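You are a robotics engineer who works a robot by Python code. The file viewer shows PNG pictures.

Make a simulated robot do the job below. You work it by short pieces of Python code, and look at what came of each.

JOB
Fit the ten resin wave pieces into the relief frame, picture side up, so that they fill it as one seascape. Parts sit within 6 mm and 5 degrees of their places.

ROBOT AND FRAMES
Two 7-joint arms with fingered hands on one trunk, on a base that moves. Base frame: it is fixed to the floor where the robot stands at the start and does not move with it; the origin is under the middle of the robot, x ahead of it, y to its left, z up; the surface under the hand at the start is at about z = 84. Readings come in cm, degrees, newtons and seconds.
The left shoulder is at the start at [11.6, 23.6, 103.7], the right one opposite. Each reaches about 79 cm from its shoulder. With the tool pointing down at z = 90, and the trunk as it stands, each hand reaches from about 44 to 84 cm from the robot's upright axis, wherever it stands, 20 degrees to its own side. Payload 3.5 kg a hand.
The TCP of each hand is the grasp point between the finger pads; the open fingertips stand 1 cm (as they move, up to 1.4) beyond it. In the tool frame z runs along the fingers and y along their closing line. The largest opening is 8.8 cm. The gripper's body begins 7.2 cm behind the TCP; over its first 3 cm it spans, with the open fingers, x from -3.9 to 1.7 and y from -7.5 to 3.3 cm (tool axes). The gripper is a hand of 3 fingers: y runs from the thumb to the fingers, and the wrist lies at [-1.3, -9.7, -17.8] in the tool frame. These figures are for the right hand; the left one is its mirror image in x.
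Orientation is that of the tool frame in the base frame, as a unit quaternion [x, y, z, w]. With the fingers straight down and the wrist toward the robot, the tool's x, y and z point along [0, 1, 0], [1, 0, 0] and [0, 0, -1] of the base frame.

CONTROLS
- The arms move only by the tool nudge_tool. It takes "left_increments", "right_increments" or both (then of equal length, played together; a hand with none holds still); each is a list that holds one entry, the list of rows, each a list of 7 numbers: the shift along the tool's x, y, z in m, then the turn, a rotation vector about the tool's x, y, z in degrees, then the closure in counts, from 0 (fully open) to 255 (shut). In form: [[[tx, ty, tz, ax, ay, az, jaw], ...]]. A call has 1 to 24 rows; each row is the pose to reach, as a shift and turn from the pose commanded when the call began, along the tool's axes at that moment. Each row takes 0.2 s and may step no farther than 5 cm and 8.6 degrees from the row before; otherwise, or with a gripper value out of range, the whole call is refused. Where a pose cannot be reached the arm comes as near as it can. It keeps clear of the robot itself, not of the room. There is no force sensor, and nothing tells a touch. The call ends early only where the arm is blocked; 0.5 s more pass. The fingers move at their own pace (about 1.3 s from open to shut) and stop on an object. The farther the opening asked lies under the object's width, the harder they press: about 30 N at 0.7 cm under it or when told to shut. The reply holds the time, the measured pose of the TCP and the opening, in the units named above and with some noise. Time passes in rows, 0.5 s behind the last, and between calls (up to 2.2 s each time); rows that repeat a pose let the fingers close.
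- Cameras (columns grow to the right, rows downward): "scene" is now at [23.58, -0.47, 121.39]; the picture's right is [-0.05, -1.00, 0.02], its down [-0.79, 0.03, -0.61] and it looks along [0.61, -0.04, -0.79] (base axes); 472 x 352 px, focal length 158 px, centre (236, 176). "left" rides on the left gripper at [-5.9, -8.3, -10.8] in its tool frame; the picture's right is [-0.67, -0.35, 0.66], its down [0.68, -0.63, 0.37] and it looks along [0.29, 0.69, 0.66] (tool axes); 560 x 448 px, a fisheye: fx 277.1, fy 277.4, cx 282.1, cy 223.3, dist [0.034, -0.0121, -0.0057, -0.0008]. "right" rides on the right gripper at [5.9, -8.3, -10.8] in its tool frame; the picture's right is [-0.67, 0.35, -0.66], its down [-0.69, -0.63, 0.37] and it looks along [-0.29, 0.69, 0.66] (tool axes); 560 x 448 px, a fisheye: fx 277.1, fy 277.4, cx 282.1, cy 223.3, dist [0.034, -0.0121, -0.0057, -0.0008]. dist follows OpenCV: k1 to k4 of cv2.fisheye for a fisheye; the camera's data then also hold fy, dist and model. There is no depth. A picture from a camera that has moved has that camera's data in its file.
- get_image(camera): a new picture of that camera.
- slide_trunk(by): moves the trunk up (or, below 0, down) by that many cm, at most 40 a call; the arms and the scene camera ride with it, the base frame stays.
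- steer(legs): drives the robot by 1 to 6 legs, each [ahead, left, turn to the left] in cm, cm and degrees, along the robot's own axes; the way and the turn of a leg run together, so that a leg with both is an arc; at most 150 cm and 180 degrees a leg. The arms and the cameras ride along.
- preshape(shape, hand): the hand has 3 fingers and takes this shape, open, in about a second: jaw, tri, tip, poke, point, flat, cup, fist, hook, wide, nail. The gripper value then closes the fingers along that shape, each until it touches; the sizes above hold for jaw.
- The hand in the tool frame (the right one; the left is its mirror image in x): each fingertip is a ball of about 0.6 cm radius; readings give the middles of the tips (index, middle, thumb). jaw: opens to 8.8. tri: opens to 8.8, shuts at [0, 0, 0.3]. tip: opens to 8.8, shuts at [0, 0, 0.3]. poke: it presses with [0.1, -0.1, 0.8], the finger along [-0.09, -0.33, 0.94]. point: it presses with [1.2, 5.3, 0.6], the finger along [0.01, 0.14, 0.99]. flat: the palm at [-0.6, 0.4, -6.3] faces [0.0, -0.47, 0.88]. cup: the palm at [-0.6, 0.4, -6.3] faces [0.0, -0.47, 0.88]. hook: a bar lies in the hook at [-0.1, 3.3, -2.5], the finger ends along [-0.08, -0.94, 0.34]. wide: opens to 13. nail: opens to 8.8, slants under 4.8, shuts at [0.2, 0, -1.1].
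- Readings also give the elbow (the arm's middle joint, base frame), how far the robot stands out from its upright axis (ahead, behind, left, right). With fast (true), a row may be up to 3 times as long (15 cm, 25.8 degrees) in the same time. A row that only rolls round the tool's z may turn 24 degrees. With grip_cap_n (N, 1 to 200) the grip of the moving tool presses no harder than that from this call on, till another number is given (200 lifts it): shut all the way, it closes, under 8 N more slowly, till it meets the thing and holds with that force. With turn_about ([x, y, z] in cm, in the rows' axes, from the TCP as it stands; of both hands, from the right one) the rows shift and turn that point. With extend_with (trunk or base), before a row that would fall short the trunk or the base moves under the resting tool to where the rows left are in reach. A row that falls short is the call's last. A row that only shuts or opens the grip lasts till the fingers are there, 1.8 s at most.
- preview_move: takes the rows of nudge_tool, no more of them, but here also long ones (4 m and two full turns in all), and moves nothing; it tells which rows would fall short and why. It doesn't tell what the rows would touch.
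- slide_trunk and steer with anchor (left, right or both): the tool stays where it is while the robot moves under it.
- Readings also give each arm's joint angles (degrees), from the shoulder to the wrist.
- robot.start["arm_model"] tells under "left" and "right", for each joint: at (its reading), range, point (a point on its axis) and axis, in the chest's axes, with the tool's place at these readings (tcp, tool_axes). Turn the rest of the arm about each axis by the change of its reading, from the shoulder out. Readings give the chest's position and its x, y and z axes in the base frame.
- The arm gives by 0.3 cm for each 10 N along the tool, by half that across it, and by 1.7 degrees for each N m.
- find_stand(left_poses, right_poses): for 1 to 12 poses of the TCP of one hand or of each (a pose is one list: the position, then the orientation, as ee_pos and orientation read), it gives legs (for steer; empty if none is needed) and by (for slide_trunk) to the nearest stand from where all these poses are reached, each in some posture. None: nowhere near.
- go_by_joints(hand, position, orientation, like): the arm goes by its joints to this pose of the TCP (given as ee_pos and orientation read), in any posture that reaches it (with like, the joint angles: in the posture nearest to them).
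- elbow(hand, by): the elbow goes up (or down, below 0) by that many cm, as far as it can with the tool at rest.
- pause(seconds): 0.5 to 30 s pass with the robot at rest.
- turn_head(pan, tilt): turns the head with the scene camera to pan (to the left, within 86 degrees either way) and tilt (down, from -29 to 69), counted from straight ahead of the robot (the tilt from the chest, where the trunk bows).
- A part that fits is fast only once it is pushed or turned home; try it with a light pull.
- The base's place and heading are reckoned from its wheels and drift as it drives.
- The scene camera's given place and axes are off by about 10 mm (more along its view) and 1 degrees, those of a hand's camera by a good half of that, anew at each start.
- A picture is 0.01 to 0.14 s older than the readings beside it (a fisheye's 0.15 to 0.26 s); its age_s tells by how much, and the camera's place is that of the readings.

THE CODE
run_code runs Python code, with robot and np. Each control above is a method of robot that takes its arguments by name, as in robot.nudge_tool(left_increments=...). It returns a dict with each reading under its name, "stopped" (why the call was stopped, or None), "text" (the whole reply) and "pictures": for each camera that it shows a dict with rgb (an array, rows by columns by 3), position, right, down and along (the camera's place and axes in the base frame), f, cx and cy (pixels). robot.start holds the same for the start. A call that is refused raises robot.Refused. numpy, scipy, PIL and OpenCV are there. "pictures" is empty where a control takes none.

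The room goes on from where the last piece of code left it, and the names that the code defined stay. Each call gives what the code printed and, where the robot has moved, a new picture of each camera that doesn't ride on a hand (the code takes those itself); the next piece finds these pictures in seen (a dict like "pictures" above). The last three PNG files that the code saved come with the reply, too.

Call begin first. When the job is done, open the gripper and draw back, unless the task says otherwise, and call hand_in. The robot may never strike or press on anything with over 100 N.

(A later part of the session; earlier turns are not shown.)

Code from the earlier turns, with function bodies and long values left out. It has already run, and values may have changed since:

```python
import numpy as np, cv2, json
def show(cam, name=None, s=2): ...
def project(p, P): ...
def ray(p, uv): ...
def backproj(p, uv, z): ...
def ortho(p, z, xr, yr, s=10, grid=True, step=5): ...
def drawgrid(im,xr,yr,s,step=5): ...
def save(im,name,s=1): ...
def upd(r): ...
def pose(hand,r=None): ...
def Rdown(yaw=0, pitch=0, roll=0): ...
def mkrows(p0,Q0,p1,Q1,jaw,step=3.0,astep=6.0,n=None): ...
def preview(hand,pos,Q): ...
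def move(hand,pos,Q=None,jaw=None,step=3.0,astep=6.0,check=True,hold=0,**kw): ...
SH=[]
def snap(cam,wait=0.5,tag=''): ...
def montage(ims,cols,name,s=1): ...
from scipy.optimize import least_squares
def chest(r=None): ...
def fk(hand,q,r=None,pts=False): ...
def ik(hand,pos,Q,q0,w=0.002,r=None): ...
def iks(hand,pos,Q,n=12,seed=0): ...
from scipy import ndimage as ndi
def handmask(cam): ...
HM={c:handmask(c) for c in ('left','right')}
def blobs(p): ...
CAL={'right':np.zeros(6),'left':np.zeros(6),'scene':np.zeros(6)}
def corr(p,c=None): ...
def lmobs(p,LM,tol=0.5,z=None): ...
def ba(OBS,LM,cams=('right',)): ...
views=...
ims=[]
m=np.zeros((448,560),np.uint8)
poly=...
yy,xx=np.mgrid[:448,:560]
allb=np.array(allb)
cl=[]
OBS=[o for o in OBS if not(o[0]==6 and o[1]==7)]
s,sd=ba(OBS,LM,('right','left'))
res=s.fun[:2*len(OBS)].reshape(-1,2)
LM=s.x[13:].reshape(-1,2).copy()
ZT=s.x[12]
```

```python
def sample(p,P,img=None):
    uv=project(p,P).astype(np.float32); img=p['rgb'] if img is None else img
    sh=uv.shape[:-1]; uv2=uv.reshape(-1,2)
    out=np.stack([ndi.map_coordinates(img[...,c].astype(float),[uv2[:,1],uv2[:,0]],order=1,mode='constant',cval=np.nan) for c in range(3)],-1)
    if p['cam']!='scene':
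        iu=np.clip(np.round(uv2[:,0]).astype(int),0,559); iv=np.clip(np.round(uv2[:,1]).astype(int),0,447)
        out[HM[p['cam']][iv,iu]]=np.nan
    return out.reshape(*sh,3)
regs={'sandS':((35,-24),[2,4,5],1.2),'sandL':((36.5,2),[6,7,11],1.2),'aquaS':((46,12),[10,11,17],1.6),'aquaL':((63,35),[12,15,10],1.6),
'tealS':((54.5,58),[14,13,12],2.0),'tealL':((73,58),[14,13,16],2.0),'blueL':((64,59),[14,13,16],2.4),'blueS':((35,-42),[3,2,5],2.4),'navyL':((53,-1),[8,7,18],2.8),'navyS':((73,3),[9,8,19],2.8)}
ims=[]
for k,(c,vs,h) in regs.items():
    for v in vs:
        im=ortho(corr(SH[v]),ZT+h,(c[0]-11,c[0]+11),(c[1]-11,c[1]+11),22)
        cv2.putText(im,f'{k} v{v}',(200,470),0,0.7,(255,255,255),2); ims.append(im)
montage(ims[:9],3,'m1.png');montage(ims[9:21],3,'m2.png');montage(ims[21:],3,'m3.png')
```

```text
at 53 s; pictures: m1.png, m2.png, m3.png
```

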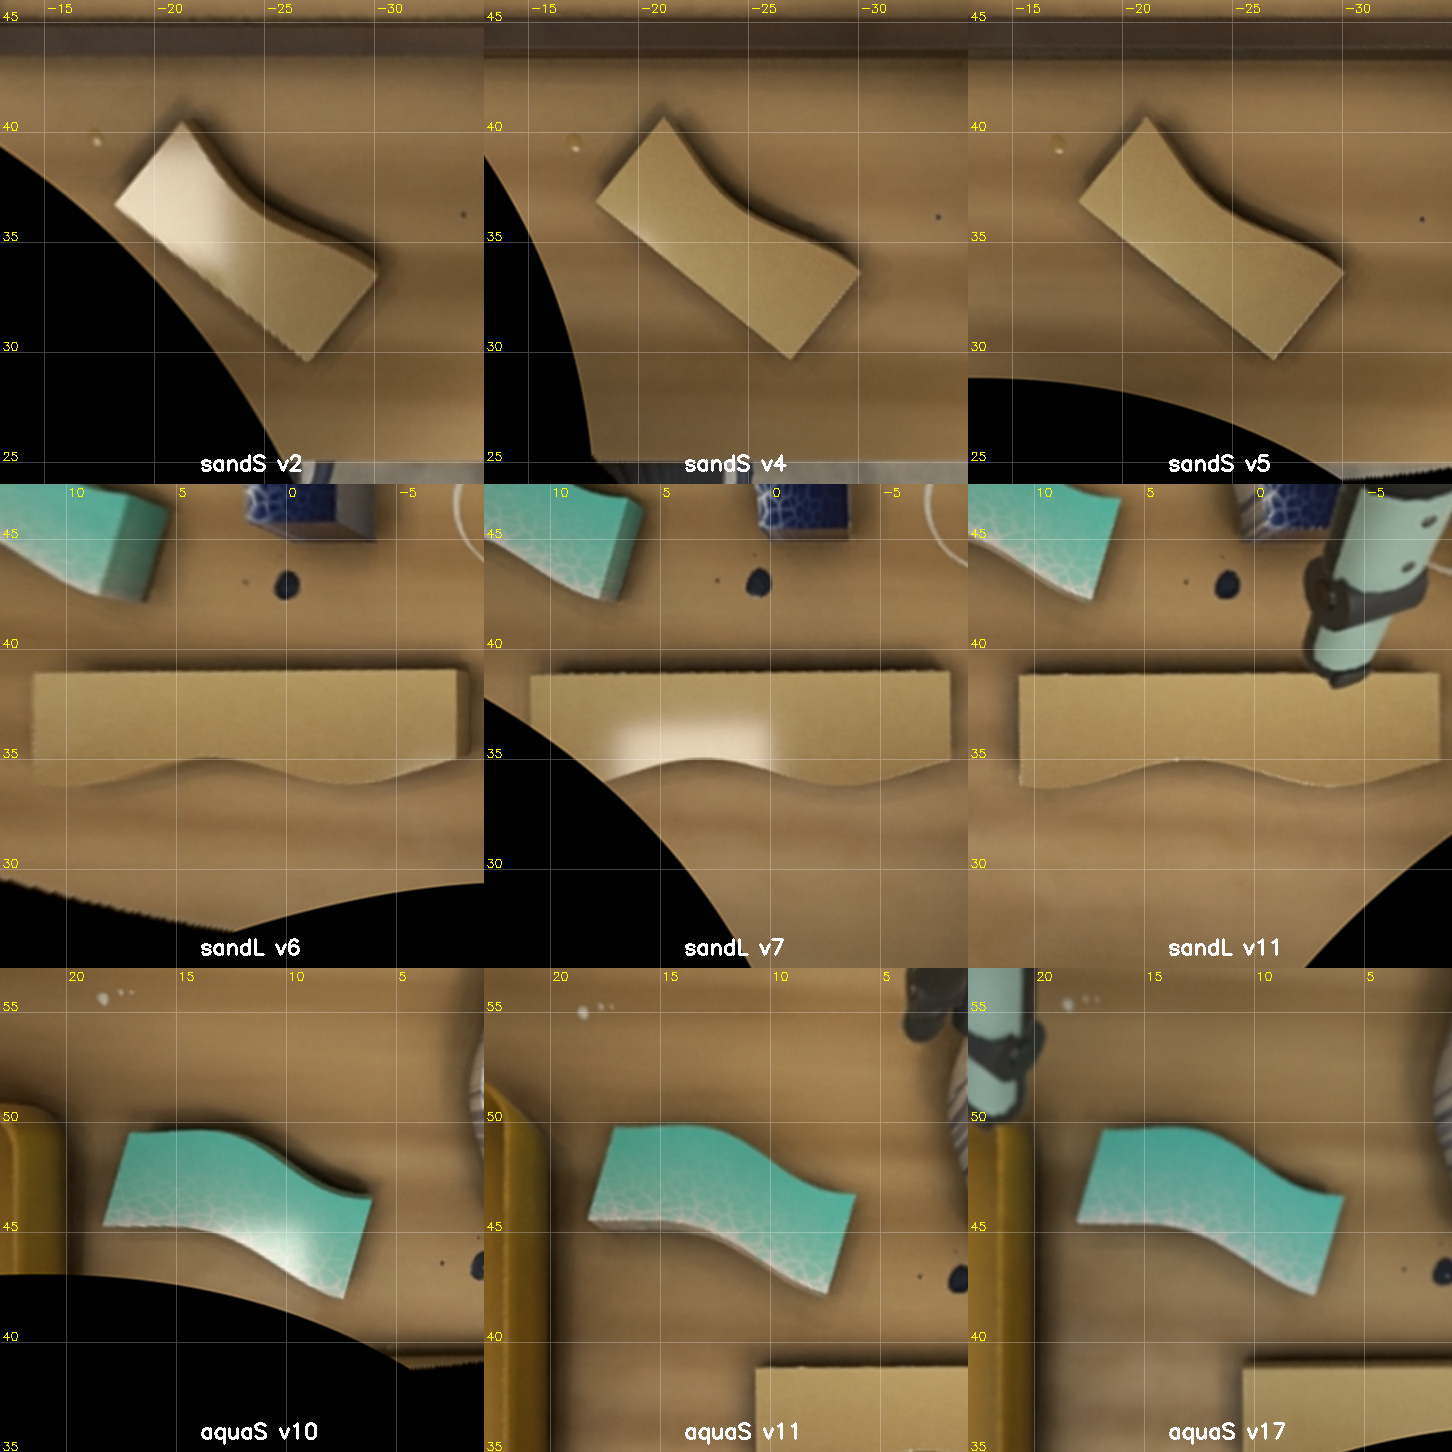

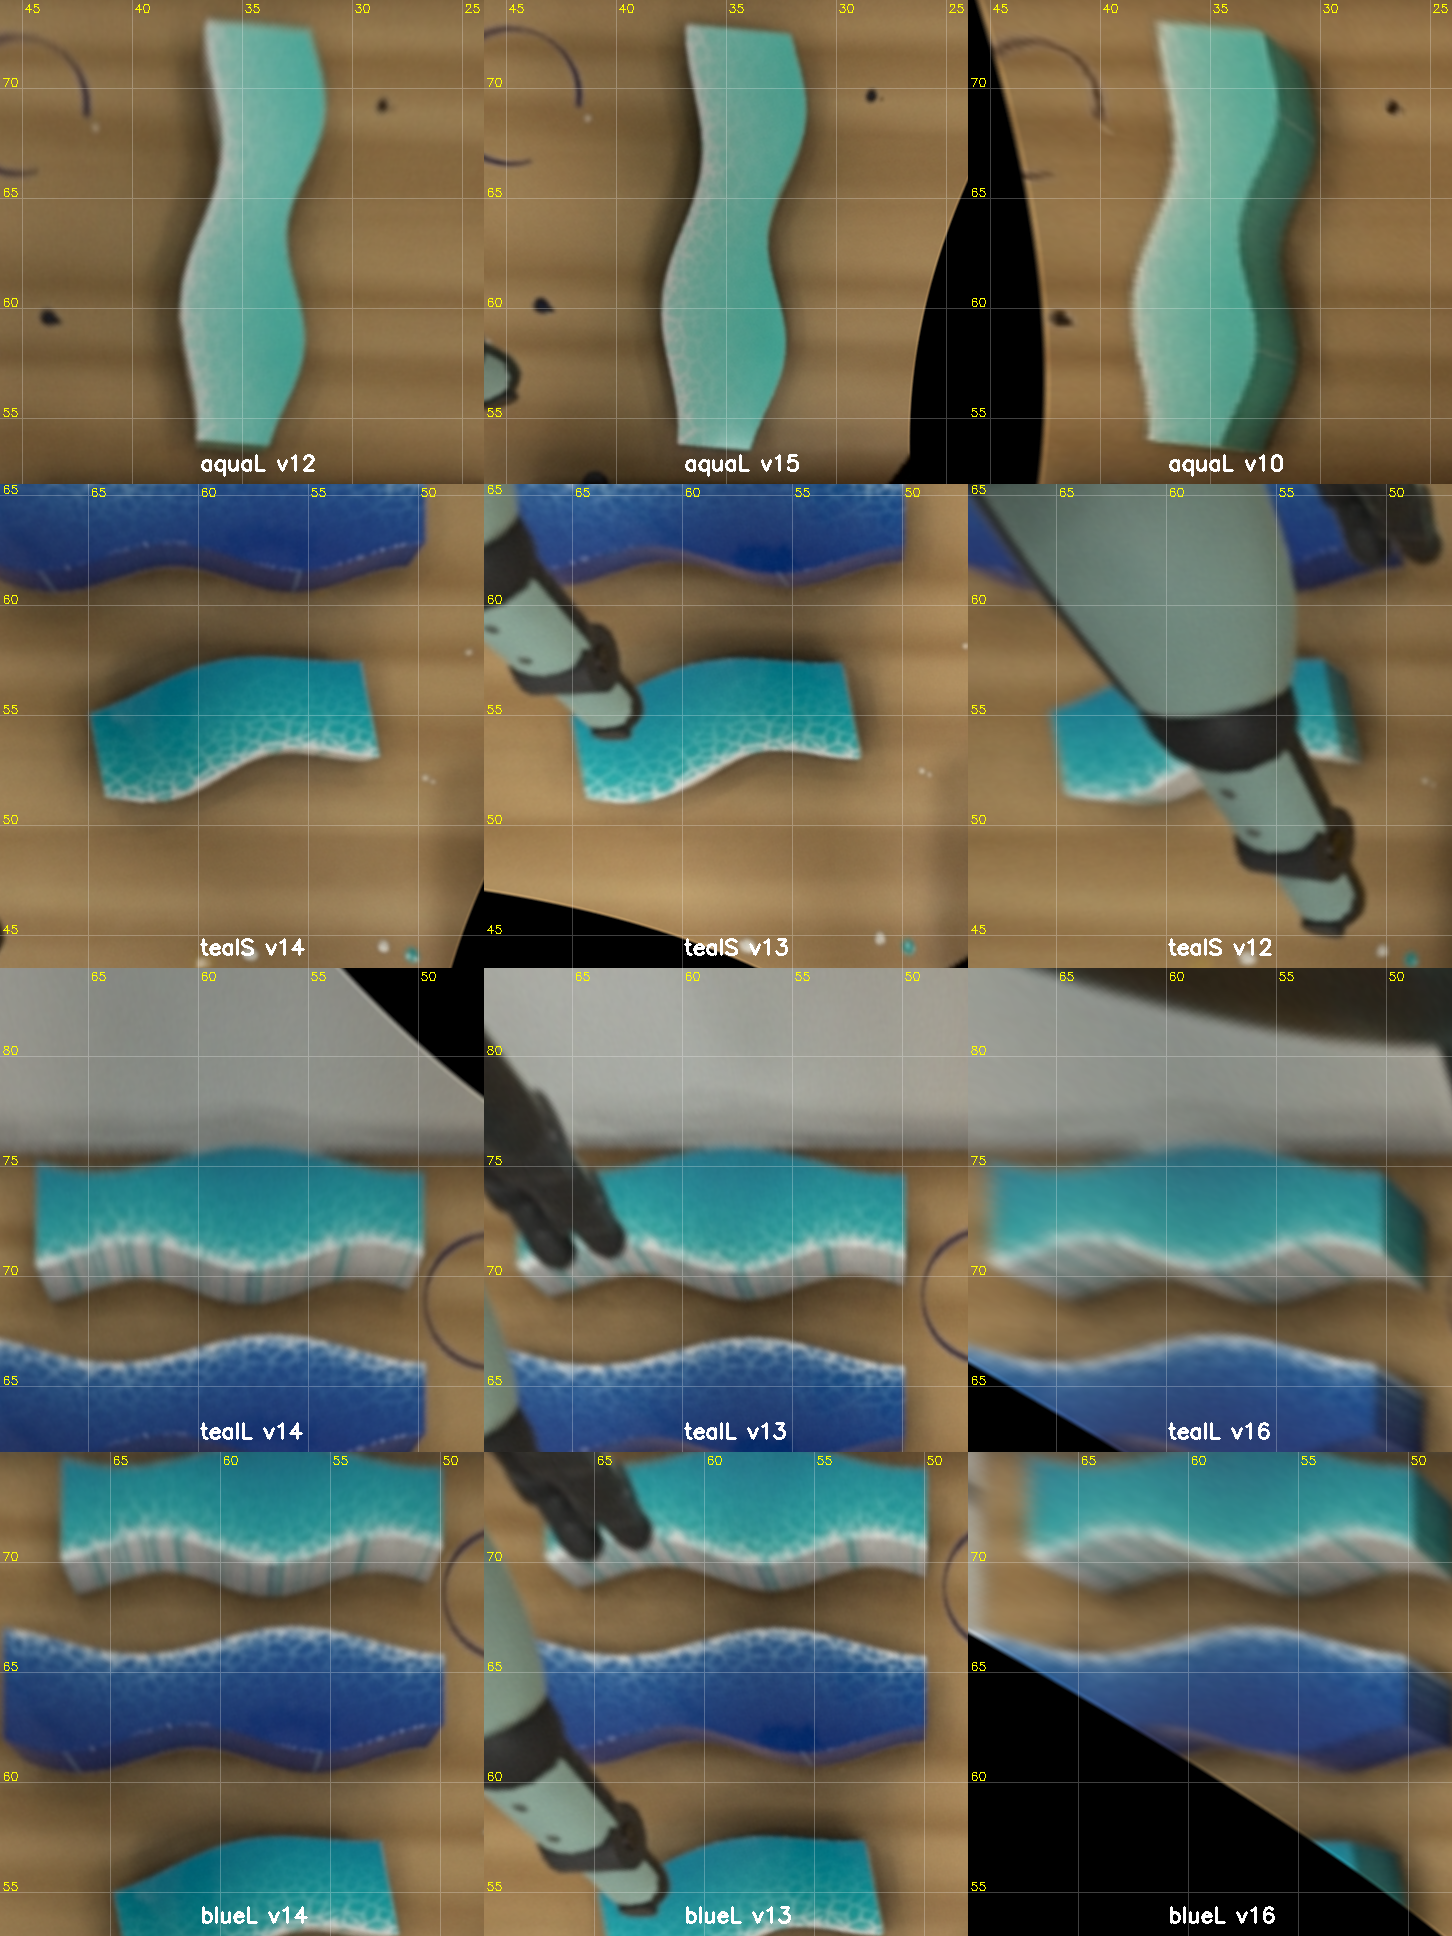

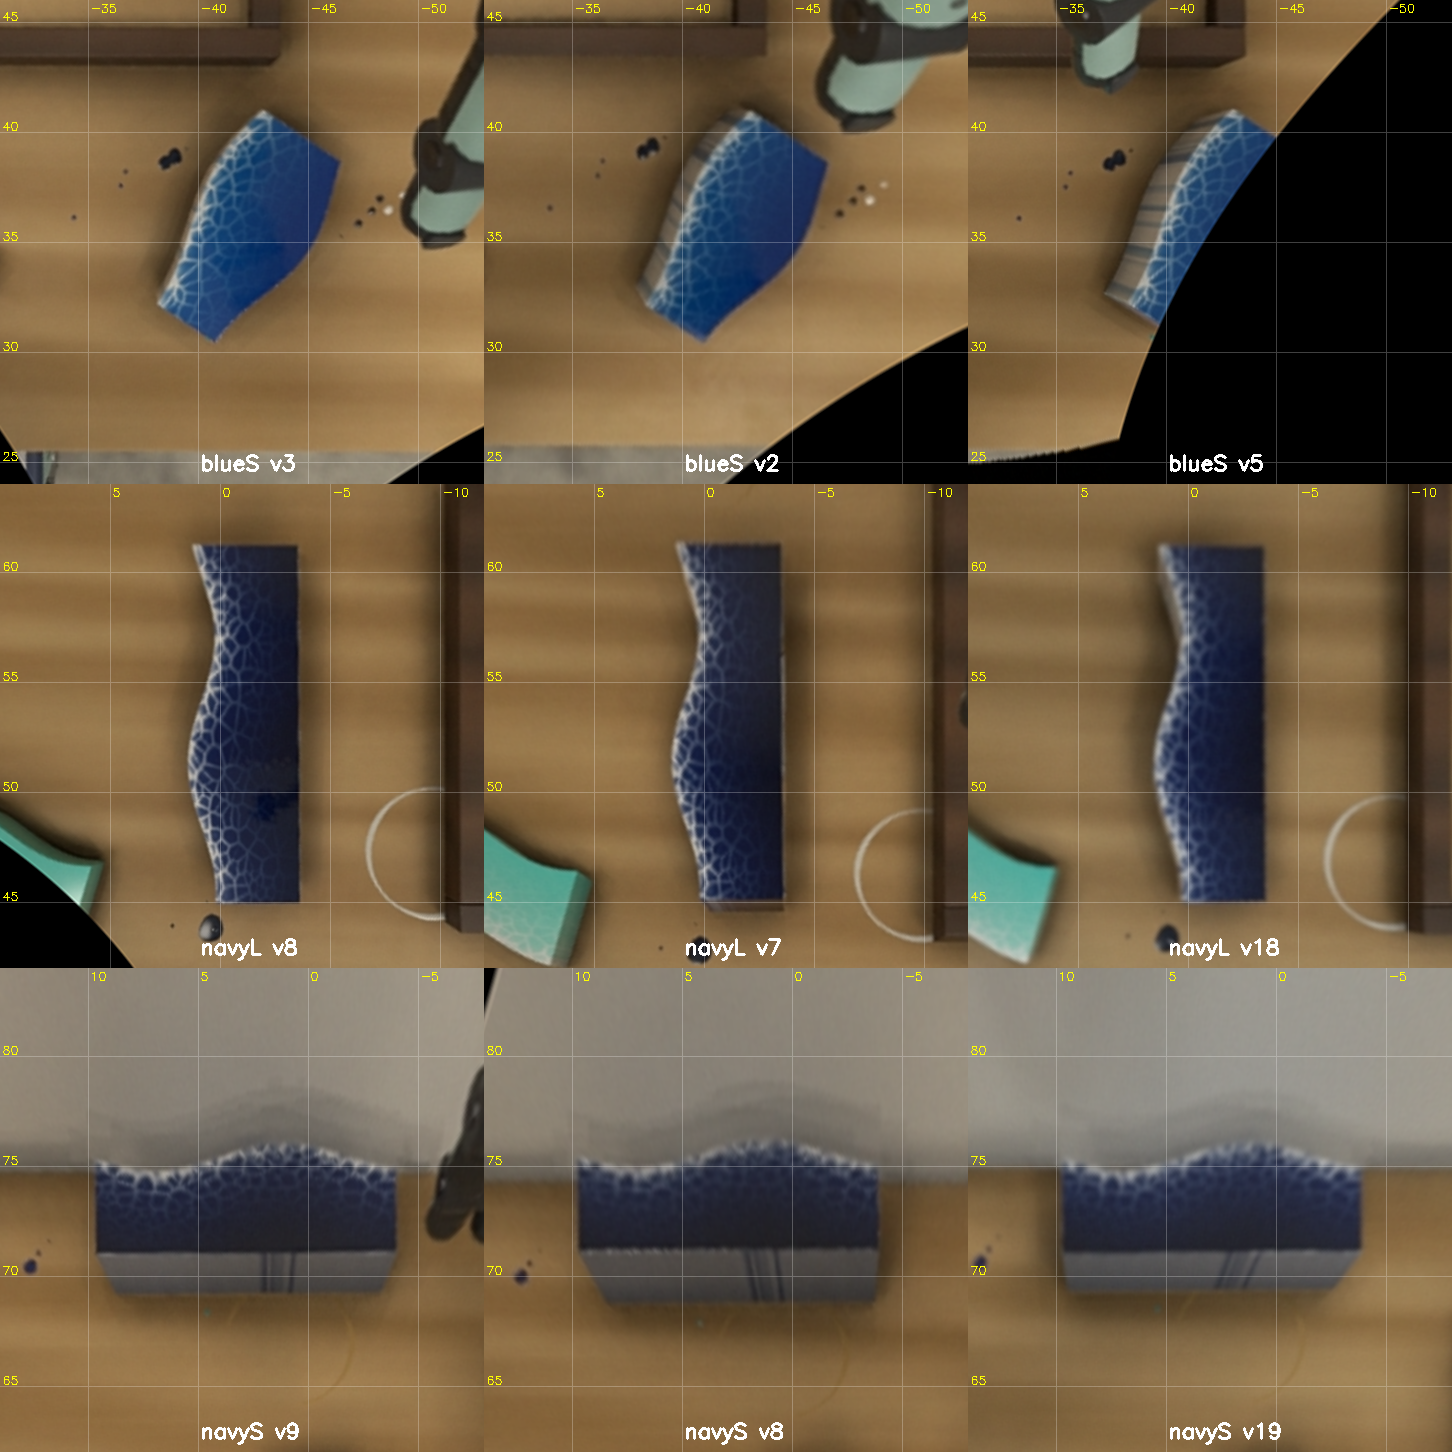

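```python
from scipy.interpolate import BSpline
init={
'sandS':((0,484),[(596,202),(790,359)],[(664,118),(700,172),(725,200),(760,222),(810,243),(861,273)]),
'sandL':((484,968),[(1020,675),(1440,673)],[(1020,786),(1060,787),(1120,773),(1190,760),(1260,775),(1330,786),(1390,774),(1440,761)]),
'aquaS':((968,484),[(588,1220),(640,1220),(690,1222),(740,1242),(790,1276),(827,1294)],[(614,1127),(660,1126),(700,1126),(740,1138),(780,1166),(820,1188),(855,1195)]),
'aquaL':((0,484),[(686,24),(692,90),(702,165),(685,230),(662,310),(672,380),(678,444)],[(791,34),(806,105),(790,170),(768,245),(786,345),(772,400),(751,450)]),
'tealS':((484,0),[(106,797),(150,801),(195,790),(250,762),(295,750),(340,755),(379,757)],[(90,714),(140,695),(200,669),(260,657),(310,659),(361,662)]),
'tealL':((968,0),[(36,1259),(80,1247),(135,1236),(200,1252),(255,1268),(310,1252),(372,1236),(424,1247)],[(36,1163),(95,1172),(170,1160),(255,1146),(330,1159),(390,1173),(424,1173)]),
'blueL':((1452,0),[(5,1627),(60,1643),(135,1655),(220,1640),(300,1626),(370,1640),(444,1654)],[(5,1737),(70,1752),(140,1737),(210,1724),(270,1740),(325,1752),(390,1738),(444,1724)]),
'blueS':((0,0),[(264,111),(230,140),(205,185),(185,245),(157,303)],[(340,161),(327,210),(305,258),(260,300),(216,342)]),
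'navyL':((484,0),[(192,545),(207,590),(215,640),(203,700),(188,770),(200,830),(215,880),(215,902)],[(298,546),(299,902)]),
'navyS':((968,0),[(96,1159),(150,1170),(220,1156),(285,1143),(340,1153),(396,1166)],[(96,1252),(396,1252)])}
from scipy.interpolate import CubicSpline
def R2(th):
    c,s=np.cos(np.radians(th)),np.sin(np.radians(th)); return np.array([[c,-s],[s,c]])
PC={}
for k,(off,sh,se) in init.items():
    c=regs[k][0]
    cv=lambda L:np.array([[c[0]+11-(v-off[0]+.5)/22,c[1]+11-(u-off[1]+.5)/22] for u,v in L])
    A,B=cv(sh),cv(se); d=(B[0]-A[0])+(B[-1]-A[-1]); th=np.degrees(np.arctan2(d[1],d[0]))
    ctr=(A[0]+A[-1]+B[0]+B[-1])/4
    a=(A-ctr)@R2(th); b=(B-ctr)@R2(th)
    L=(abs(a[0,1]-a[-1,1])+abs(b[0,1]-b[-1,1]))/2
    n=int(round(L/1.9))+1; kn=np.linspace(-L/2,L/2,n)
    def itp(a):
        if len(a)==2: return np.array([a[:,0].mean()])
        a=a[np.argsort(a[:,1])]; return CubicSpline(a[:,1],a[:,0])(kn)
    PC[k]=dict(pose=np.r_[ctr,th],L=L,h=regs[k][2],f=itp(a),g=itp(b))
def curve(c,L,b,der=0):
    if len(c)==1: return np.full_like(np.asarray(b,float),c[0] if der==0 else 0)
    return CubicSpline(np.linspace(-L/2,L/2,len(c)),c)(b,der)
def outline(m,nl=None,ne=8,inset=0.25):
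    L=m['L']; nl=nl or m.setdefault('nl',int(L/0.45))
    b=np.linspace(-L/2+inset,L/2-inset,nl); P=[];N=[]
    for c,sg in ((m['f'],-1),(m['g'],1)):
        if sg==1: b=b[::-1]
        P.append(np.c_[curve(c,L,b),b]); n=np.c_[np.ones(nl),-curve(c,L,b,1)]*sg; N.append(n/np.linalg.norm(n,axis=1,keepdims=True))
        e=L/2*(-sg); f0,g0=float(curve(m['f'],L,e)),float(curve(m['g'],L,e))
        a=np.linspace(f0+inset,g0-inset,ne); a=a if sg==-1 else a[::-1]
        P.append(np.c_[a,np.full(ne,e)]); N.append(np.tile([0,-sg],(ne,1)))
    return np.concatenate(P),np.concatenate(N)
def world(m,pose=None,**kw):
    P,N=outline(m,**kw); ps=m['pose'] if pose is None else pose; R=R2(ps[2])
    return P@R.T+ps[:2],N@R.T
def findedges(p,P,N,z,rng=0.3,sig=0.25):
    # search along outward normal (3D points P, normals N) ; returns pixel of edge, px normal, weight
    uv=project(p,P); uvn=project(p,P+N*0.05); T=np.cross([0,0,1],N); uvt=project(p,P+T*0.05)
    t=uvt-uv; t/=np.linalg.norm(t,axis=1,keepdims=True)+1e-9; n=np.c_[t[:,1],-t[:,0]]
    sc=((uvn-uv)*n).sum(1)/0.05; n*=np.sign(sc)[:,None]; sc=np.abs(sc)
    ss=np.arange(-7,7.01,0.25)
    img=p.get('sm')
    if img is None: img=cv2.GaussianBlur(p['rgb'].astype(np.float32),(0,0),0.6)
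    prof=0
    for dt in (-1.5,0,1.5):
        q=uv[:,None]+ss[None,:,None]*n[:,None]+dt*t[:,None]
        prof=prof+cv2.remap(img,q[...,0].astype(np.float32),q[...,1].astype(np.float32),cv2.INTER_LINEAR)/3
    g=np.linalg.norm(ndi.gaussian_filter1d(prof,1.5,axis=1,order=1),axis=2)*4
    dist=ss[None]/np.maximum(sc[:,None],1e-3)
    w=np.exp(-0.5*(dist/sig)**2)*(np.abs(dist)<np.maximum(rng,1.5/np.maximum(sc[:,None],1e-3)))
    pk=np.zeros_like(g,bool); pk[:,1:-1]=(g[:,1:-1]>=g[:,:-2])&(g[:,1:-1]>=g[:,2:])
    scv=np.sqrt(g)*w*pk; k=scv.argmax(1); i=np.arange(len(P)); k=np.clip(k,1,len(ss)-2)
    den=g[i,k-1]-2*g[i,k]+g[i,k+1]; sub=np.clip(0.5*(g[i,k-1]-g[i,k+1])/np.where(den==0,1,den),-.5,.5)
    e=uv+(ss[k]+sub*0.25)[:,None]*n
    ok=(scv[i,k]>0)&(g[i,k]>5)&(uv[:,0]>4)&(uv[:,0]<p['rgb'].shape[1]-5)&(uv[:,1]>4)&(uv[:,1]<p['rgb'].shape[0]-5)&(sc>2.0)
    if p['cam']!='scene':
        hm=p.get('mask',HM[p['cam']])
        ok&=~hm[np.clip(uv[:,1],0,447).astype(int),np.clip(uv[:,0],0,559).astype(int)]
    return e,n,ok*np.minimum(1,g[i,k]/15)
def pts3(m,p,pose=None,h=None):
    P,N=world(m,pose); vis=((p['position'][:2]-P)*N).sum(1)>0
    return P,N,vis
def fitpiece(m,views,shape=True,iters=5,rng0=0.4,fith=True,verbose=True):
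    cams=[corr(v) for v in views]
    nf,ng=len(m['f']),len(m['g'])
    def unpack(x):
        q=dict(m); q['pose']=x[:3]
        if fith: q['h']=x[3]
        if shape: q['L']=x[4]; q['f']=x[5:5+nf]; q['g']=x[5+nf:]
        return q
    outline(m)
    x=np.r_[m['pose'],m['h']]
    if shape: x=np.r_[x,m['L'],m['f'],m['g']]
    x0=x.copy()
    for it in range(iters):
        q=unpack(x); rng=max(0.15,rng0*0.7**it); ob=[]
        P,N=world(q); N3=np.c_[N,np.zeros(len(N))]
        for p in cams:
            dd=((p['position'][:2]-P)*N).sum(1); vis=dd>0
            sidepx=np.abs(dd)*q['h']/(p['position'][2]-ZT)
            e,n,w=findedges(p,np.c_[P,np.full(len(P),ZT+q['h'])],N3,0,rng,rng*0.8)
            w=w*np.where(vis,np.where(sidepx>0.3,0.4,0),1); ob.append((p,1,e,n,w))
            e,n,w=findedges(p,np.c_[P,np.full(len(P),ZT)],N3,0,rng,rng*0.8)
            w=w*np.where(vis&(sidepx>0.3),0.5,0); ob.append((p,0,e,n,w))
        def f(x):
            q=unpack(x); P,_=world(q); r=[]
            for p,top,e,n,w in ob:
                k=w>0
                r.append(((project(p,np.c_[P[k],np.full(k.sum(),ZT+top*q['h'])])-e[k])*n[k]).sum(1)*w[k])
            r.append((x-x0)*0.3)
            return np.concatenate(r)
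        s=least_squares(f,x,loss='soft_l1',f_scale=0.5); x=s.x
    q=unpack(x); q['rms']=np.sqrt(np.mean(s.fun**2)); q['n']=len(s.fun)-len(x)
    if verbose: print('pose',q['pose'],'h %.2f L %.2f rms %.2f n %d'%(q['h'],q['L'],q['rms'],q['n']))
    return q
def overlay(p,ms,z,ctr,half=(11,11),s=22,col=(255,0,0)):
    xr=(ctr[0]-half[0],ctr[0]+half[0]); yr=(ctr[1]-half[1],ctr[1]+half[1])
    cp=corr(p); im=ortho(cp,z,xr,yr,s)
    for m in ms:
        P,_=world(m,nl=40,inset=0); P=backproj(cp,project(cp,np.c_[P,np.full(len(P),ZT+m['h']+m.get('lift',0))]),z)
        q=np.c_[(yr[1]-P[:,1])*s-.5,(xr[1]-P[:,0])*s-.5]
        cv2.polylines(im,[np.round(q*16).astype(np.int32)],True,col,1,cv2.LINE_AA,4)
    return im
VW={'sandS':[2,4,5,6],'sandL':[0,6,7,11,18],'aquaS':[0,6,7,10,11,17,18],'aquaL':[12,13,15,10,17,16],'tealS':[12,13,14,15],'tealL':[13,14,15,16],'blueL':[13,14,15,16],'blueS':[2,3,5],'navyL':[0,6,7,8,9,10,17,18],'navyS':[0,1,7,8,9,18,19]}
ims=[]
for k in PC:
    print(k,end=' '); PC[k]=fitpiece(PC[k],[SH[i] for i in VW[k]])
    ims.append(overlay(SH[regs[k][1][0]],[PC[k]],ZT+PC[k]['h'],regs[k][0]))
montage(ims,4,'m1.png')
```

```text
sandS pose [ 35.265 -24.157 -39.125] h 1.76 L 11.19 rms 0.36 n 199
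sandL pose [ 36.732   1.283 180.473] h 1.83 L 18.67 rms 0.34 n 305
aquaS pose [ 45.858  12.082 -16.35 ] h 2.17 L 11.13 rms 0.40 n 381
aquaL pose [ 63.099  34.97  -94.93 ] h 2.01 L 18.69 rms 0.38 n 567
tealS pose [54.19  58.386 11.279] h 2.38 L 12.39 rms 0.18 n 164
tealL pose [72.719 58.558 -0.107] h 2.31 L 17.40 rms 0.29 n 332
blueL pose [ 64.34   59.829 179.685] h 2.59 L 19.86 rms 0.25 n 358
blueS pose [  35.579  -42.121 -123.598] h 2.70 L 9.88 rms 0.40 n 160
navyL pose [ 53.033  -1.438 -89.798] h 3.08 L 15.98 rms 0.51 n 678
navyS pose [ 72.861   2.896 180.417] h 2.84 L 13.57 rms 0.35 n 719
at 53 s; pictures: m1.png
```

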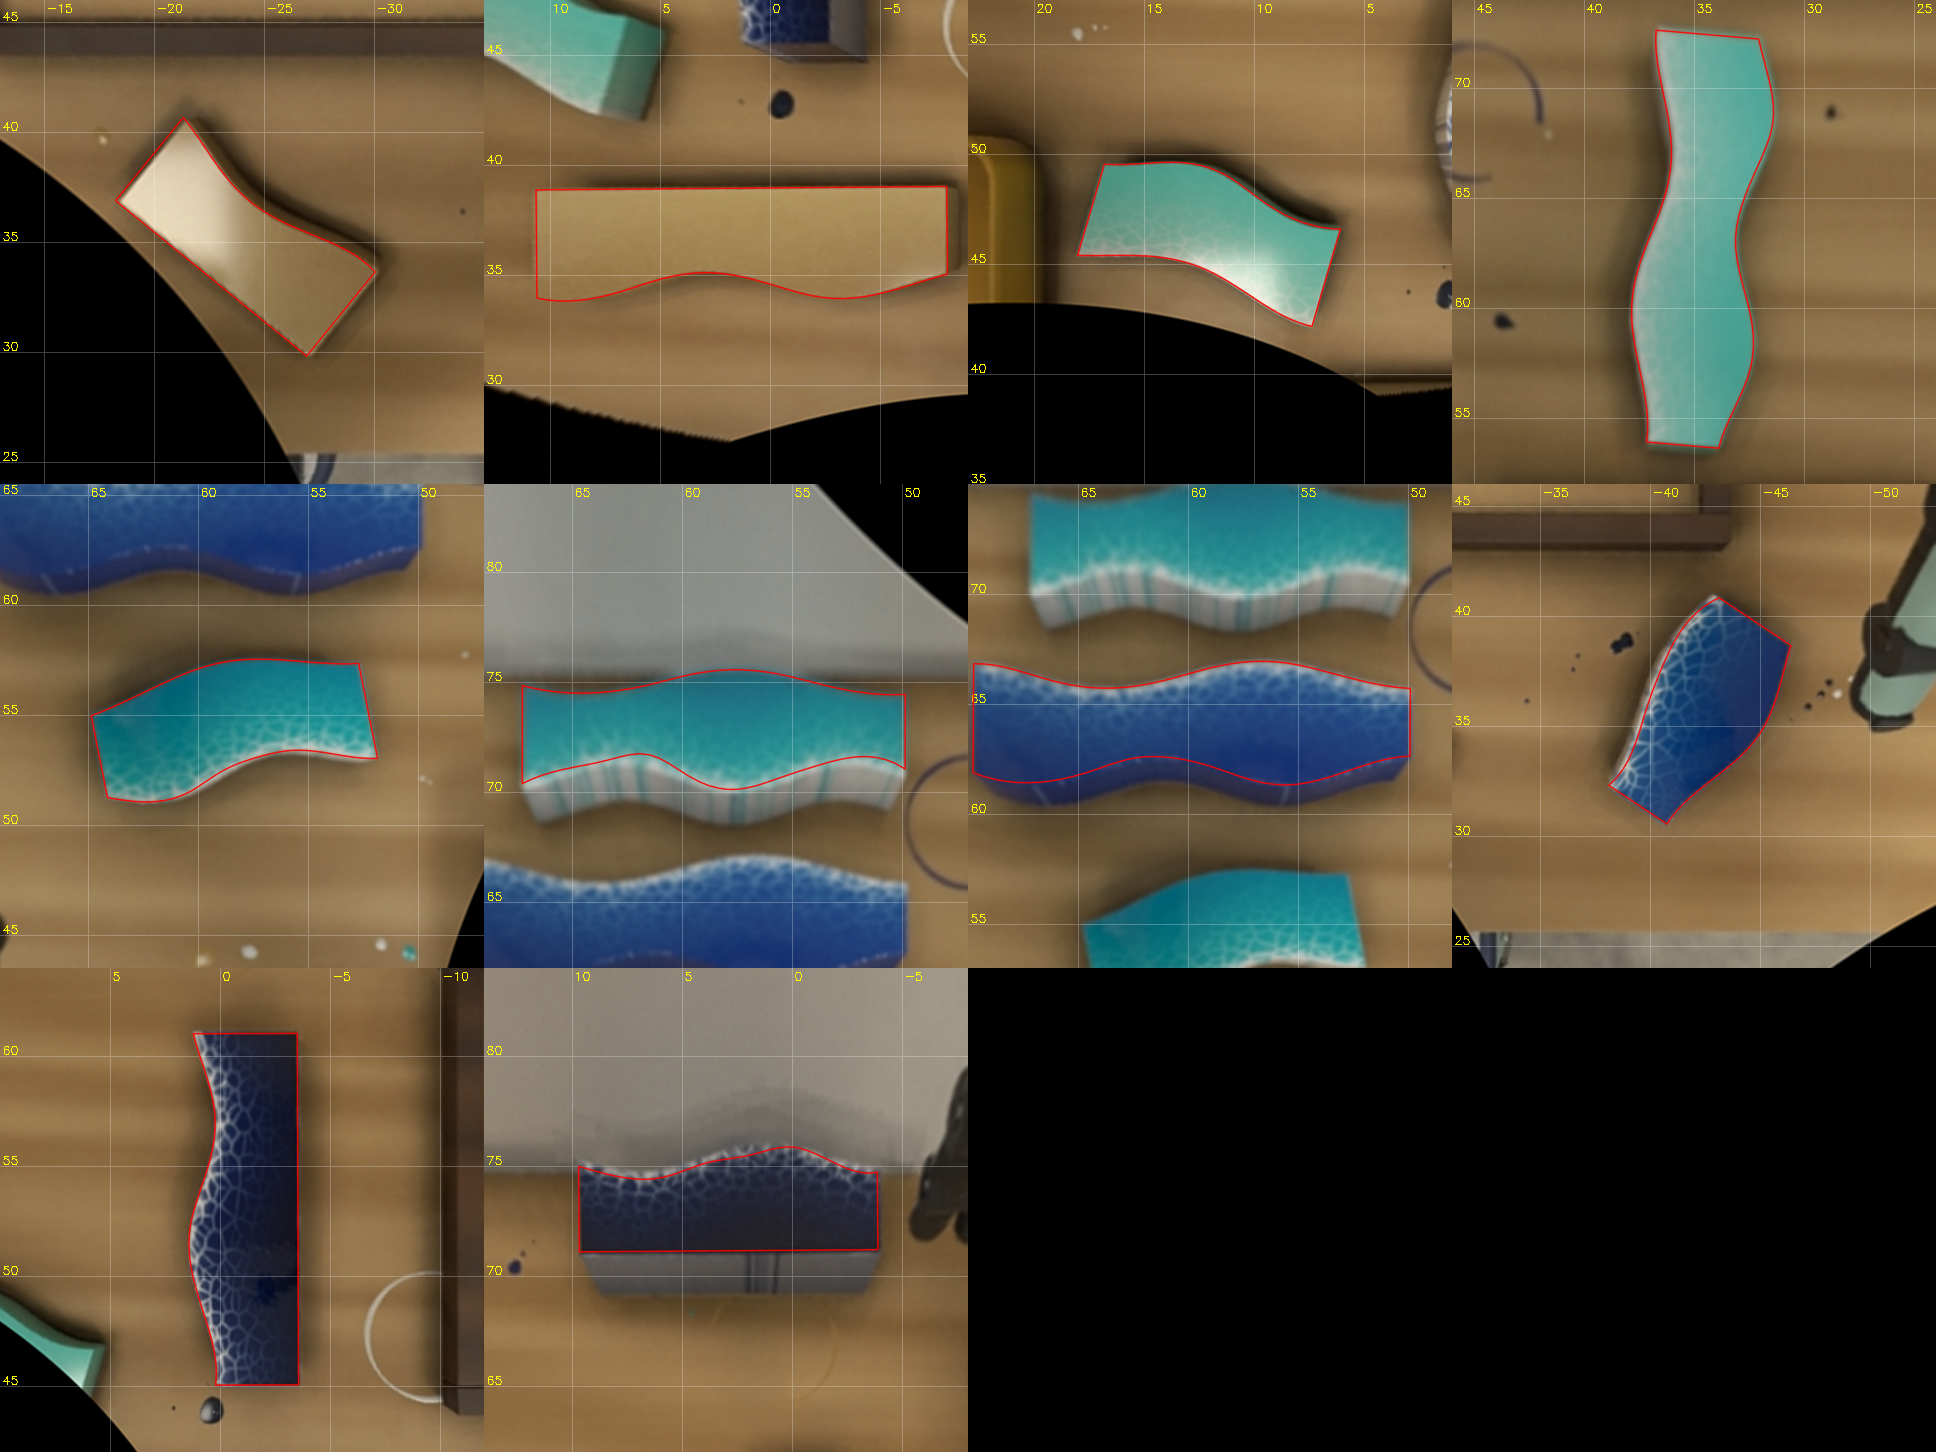

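```python
H={'sand':1.8,'aqua':2.1,'teal':2.4,'blue':2.7,'navy':3.0}
for k in PC:
    PC[k]['h']=H[k[:4]]; print(k,end=' ')
    PC[k]=fitpiece(PC[k],[SH[i] for i in VW[k]],fith=False,rng0=0.3,iters=4)
FRo=dict(pose=np.array([56.6,-27.3,0.]),L=33.9,h=1.0,f=np.array([-13.05]),g=np.array([13.05]))
FRo=fitpiece(FRo,[SH[i] for i in (0,1,2,3,4,5,6,7,8,17,18)],rng0=0.4,iters=6); print(FRo)
ims=[overlay(SH[i],[FRo],ZT+FRo['h'],(56.6,-27.3),(15,19),24) for i in (1,2,4,5)]
montage(ims,2,'m1.png')
import itertools
bands=['sand','aqua','teal','blue','navy']
def bandcurves(bn,order):
    ms=[PC[bn+o] for o in order]; Lt=ms[0]['L']+ms[1]['L']
    # order[0] is left (b>0)
    cb=[15-0.05-ms[0]['L']/2, -15+0.05+ms[1]['L']/2]
    f0=curve(ms[0]['f'],ms[0]['L'],-ms[0]['L']/2); g0=curve(ms[0]['g'],ms[0]['L'],-ms[0]['L']/2)
    f1=curve(ms[1]['f'],ms[1]['L'],ms[1]['L']/2); g1=curve(ms[1]['g'],ms[1]['L'],ms[1]['L']/2)
    off=((f0+g0)-(f1+g1))/2; mis=(g0-f0)-(g1-f1)
    b=np.linspace(-14.8,14.8,150); left=b>cb[0]-ms[0]['L']/2-0.05
    F=np.where(left,curve(ms[0]['f'],ms[0]['L'],b-cb[0]),curve(ms[1]['f'],ms[1]['L'],b-cb[1])+off)
    G=np.where(left,curve(ms[0]['g'],ms[0]['L'],b-cb[0]),curve(ms[1]['g'],ms[1]['L'],b-cb[1])+off)
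    return F,G,mis
for i,bn in enumerate(bands):
    print(bn,[(o,round(float(bandcurves(bn,o)[2]),2)) for o in ('LS','SL')])
    if i:
        for o1 in('LS','SL'):
            for o2 in('LS','SL'):
                print('   ',bands[i-1],o1,bn,o2,round(np.std(bandcurves(bands[i-1],o1)[1]-bandcurves(bn,o2)[0]),3))
```

```text
sandS pose [ 35.264 -24.156 -39.117] h 1.80 L 11.17 rms 0.35 n 175
sandL pose [ 36.727   1.284 180.468] h 1.80 L 18.68 rms 0.34 n 306
aquaS pose [ 45.864  12.1   -16.336] h 2.10 L 11.17 rms 0.42 n 360
aquaL pose [ 63.075  34.959 -94.901] h 2.10 L 18.61 rms 0.34 n 530
tealS pose [54.19  58.381 11.228] h 2.40 L 12.37 rms 0.19 n 165
tealL pose [72.684 58.542 -0.245] h 2.40 L 17.35 rms 0.28 n 361
blueL pose [ 64.305  59.809 179.634] h 2.70 L 19.79 rms 0.25 n 342
blueS pose [  35.591  -42.106 -123.618] h 2.70 L 9.88 rms 0.39 n 159
navyL pose [ 53.061  -1.428 -89.785] h 3.00 L 16.02 rms 0.54 n 680
navyS pose [ 72.707   2.876 180.403] h 3.00 L 13.48 rms 0.37 n 660
pose [ 56.5   -27.482   0.04 ] h 1.26 L 33.78 rms 0.38 n 548
{'pose': array([ 56.5  , -27.482,   0.04 ]), 'L': np.float64(33.784070171822925), 'h': np.float64(1.2601640901977638), 'f': array([-13.037]), 'g': array([12.937]), 'nl': 75, 'rms': np.float64(0.3820263124102373), 'n': 548}
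sand [('LS', 0.05), ('SL', 0.96)]
aqua [('LS', -1.09), ('SL', -0.01)]
    sand LS aqua LS 0.634
    sand LS aqua SL 0.021
    sand SL aqua LS 0.815
    sand SL aqua SL 0.637
teal [('LS', -0.59), ('SL', 0.02)]
    aqua LS teal LS 0.462
    aqua LS teal SL 0.822
    aqua SL teal LS 0.089
    aqua SL teal SL 0.599
blue [('LS', 0.64), ('SL', 0.13)]
    teal LS blue LS 0.718
    teal LS blue SL 0.174
    teal SL blue LS 0.908
    teal SL blue SL 0.526
navy [('LS', 0.3), ('SL', -0.94)]
    blue LS navy LS 0.49
    blue LS navy SL 0.805
    blue SL navy LS 0.173
    blue SL navy SL 0.675
at 53 s; pictures: m1.png
```

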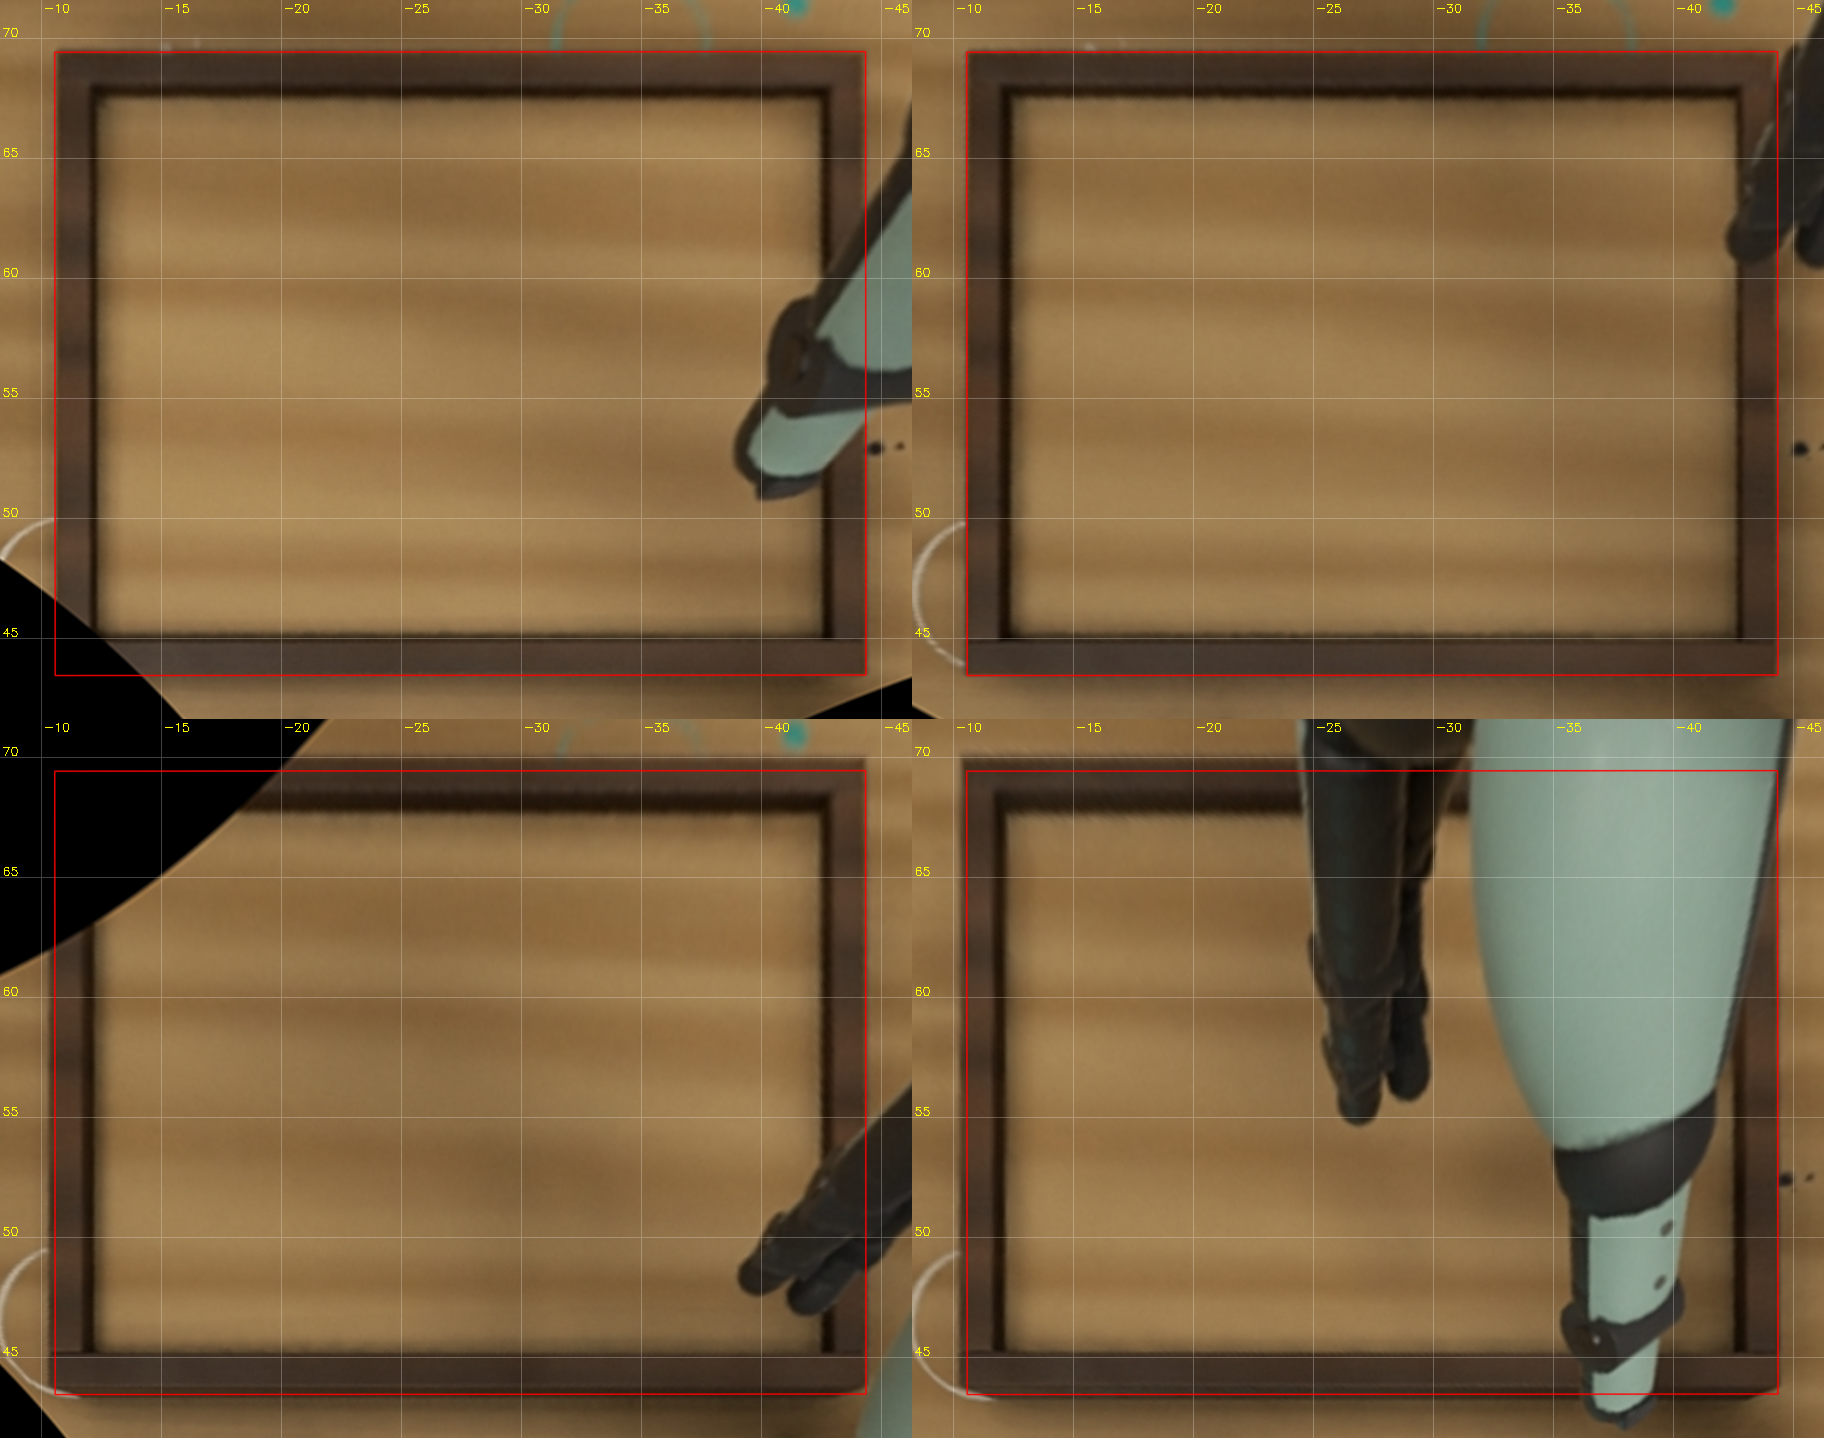

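```python
fv=[SH[i] for i in (0,1,2,3,4,5,6,7,8,17,18)]
FRo=dict(pose=np.array([56.4,-27.5,0.]),L=33.5,h=1.8,f=np.array([-12.85]),g=np.array([12.85]))
FRo=fitpiece(FRo,fv,rng0=0.35,iters=6); print(FRo)
ims=[overlay(SH[i],[FRo],ZT+FRo['h'],(56.6,-27.3),(15,19),24) for i in (1,2,4,5)]
montage(ims,2,'m1.png')
```

```text
pose [ 56.164 -27.394   0.044] h 2.28 L 32.59 rms 0.34 n 1244
{'pose': array([ 56.164, -27.394,   0.044]), 'L': np.float64(32.591639823649565), 'h': np.float64(2.2811765493969394), 'f': array([-12.652]), 'g': array([12.406]), 'nl': 74, 'rms': np.float64(0.34025759902664393), 'n': 1244}
at 53 s; pictures: m1.png
```

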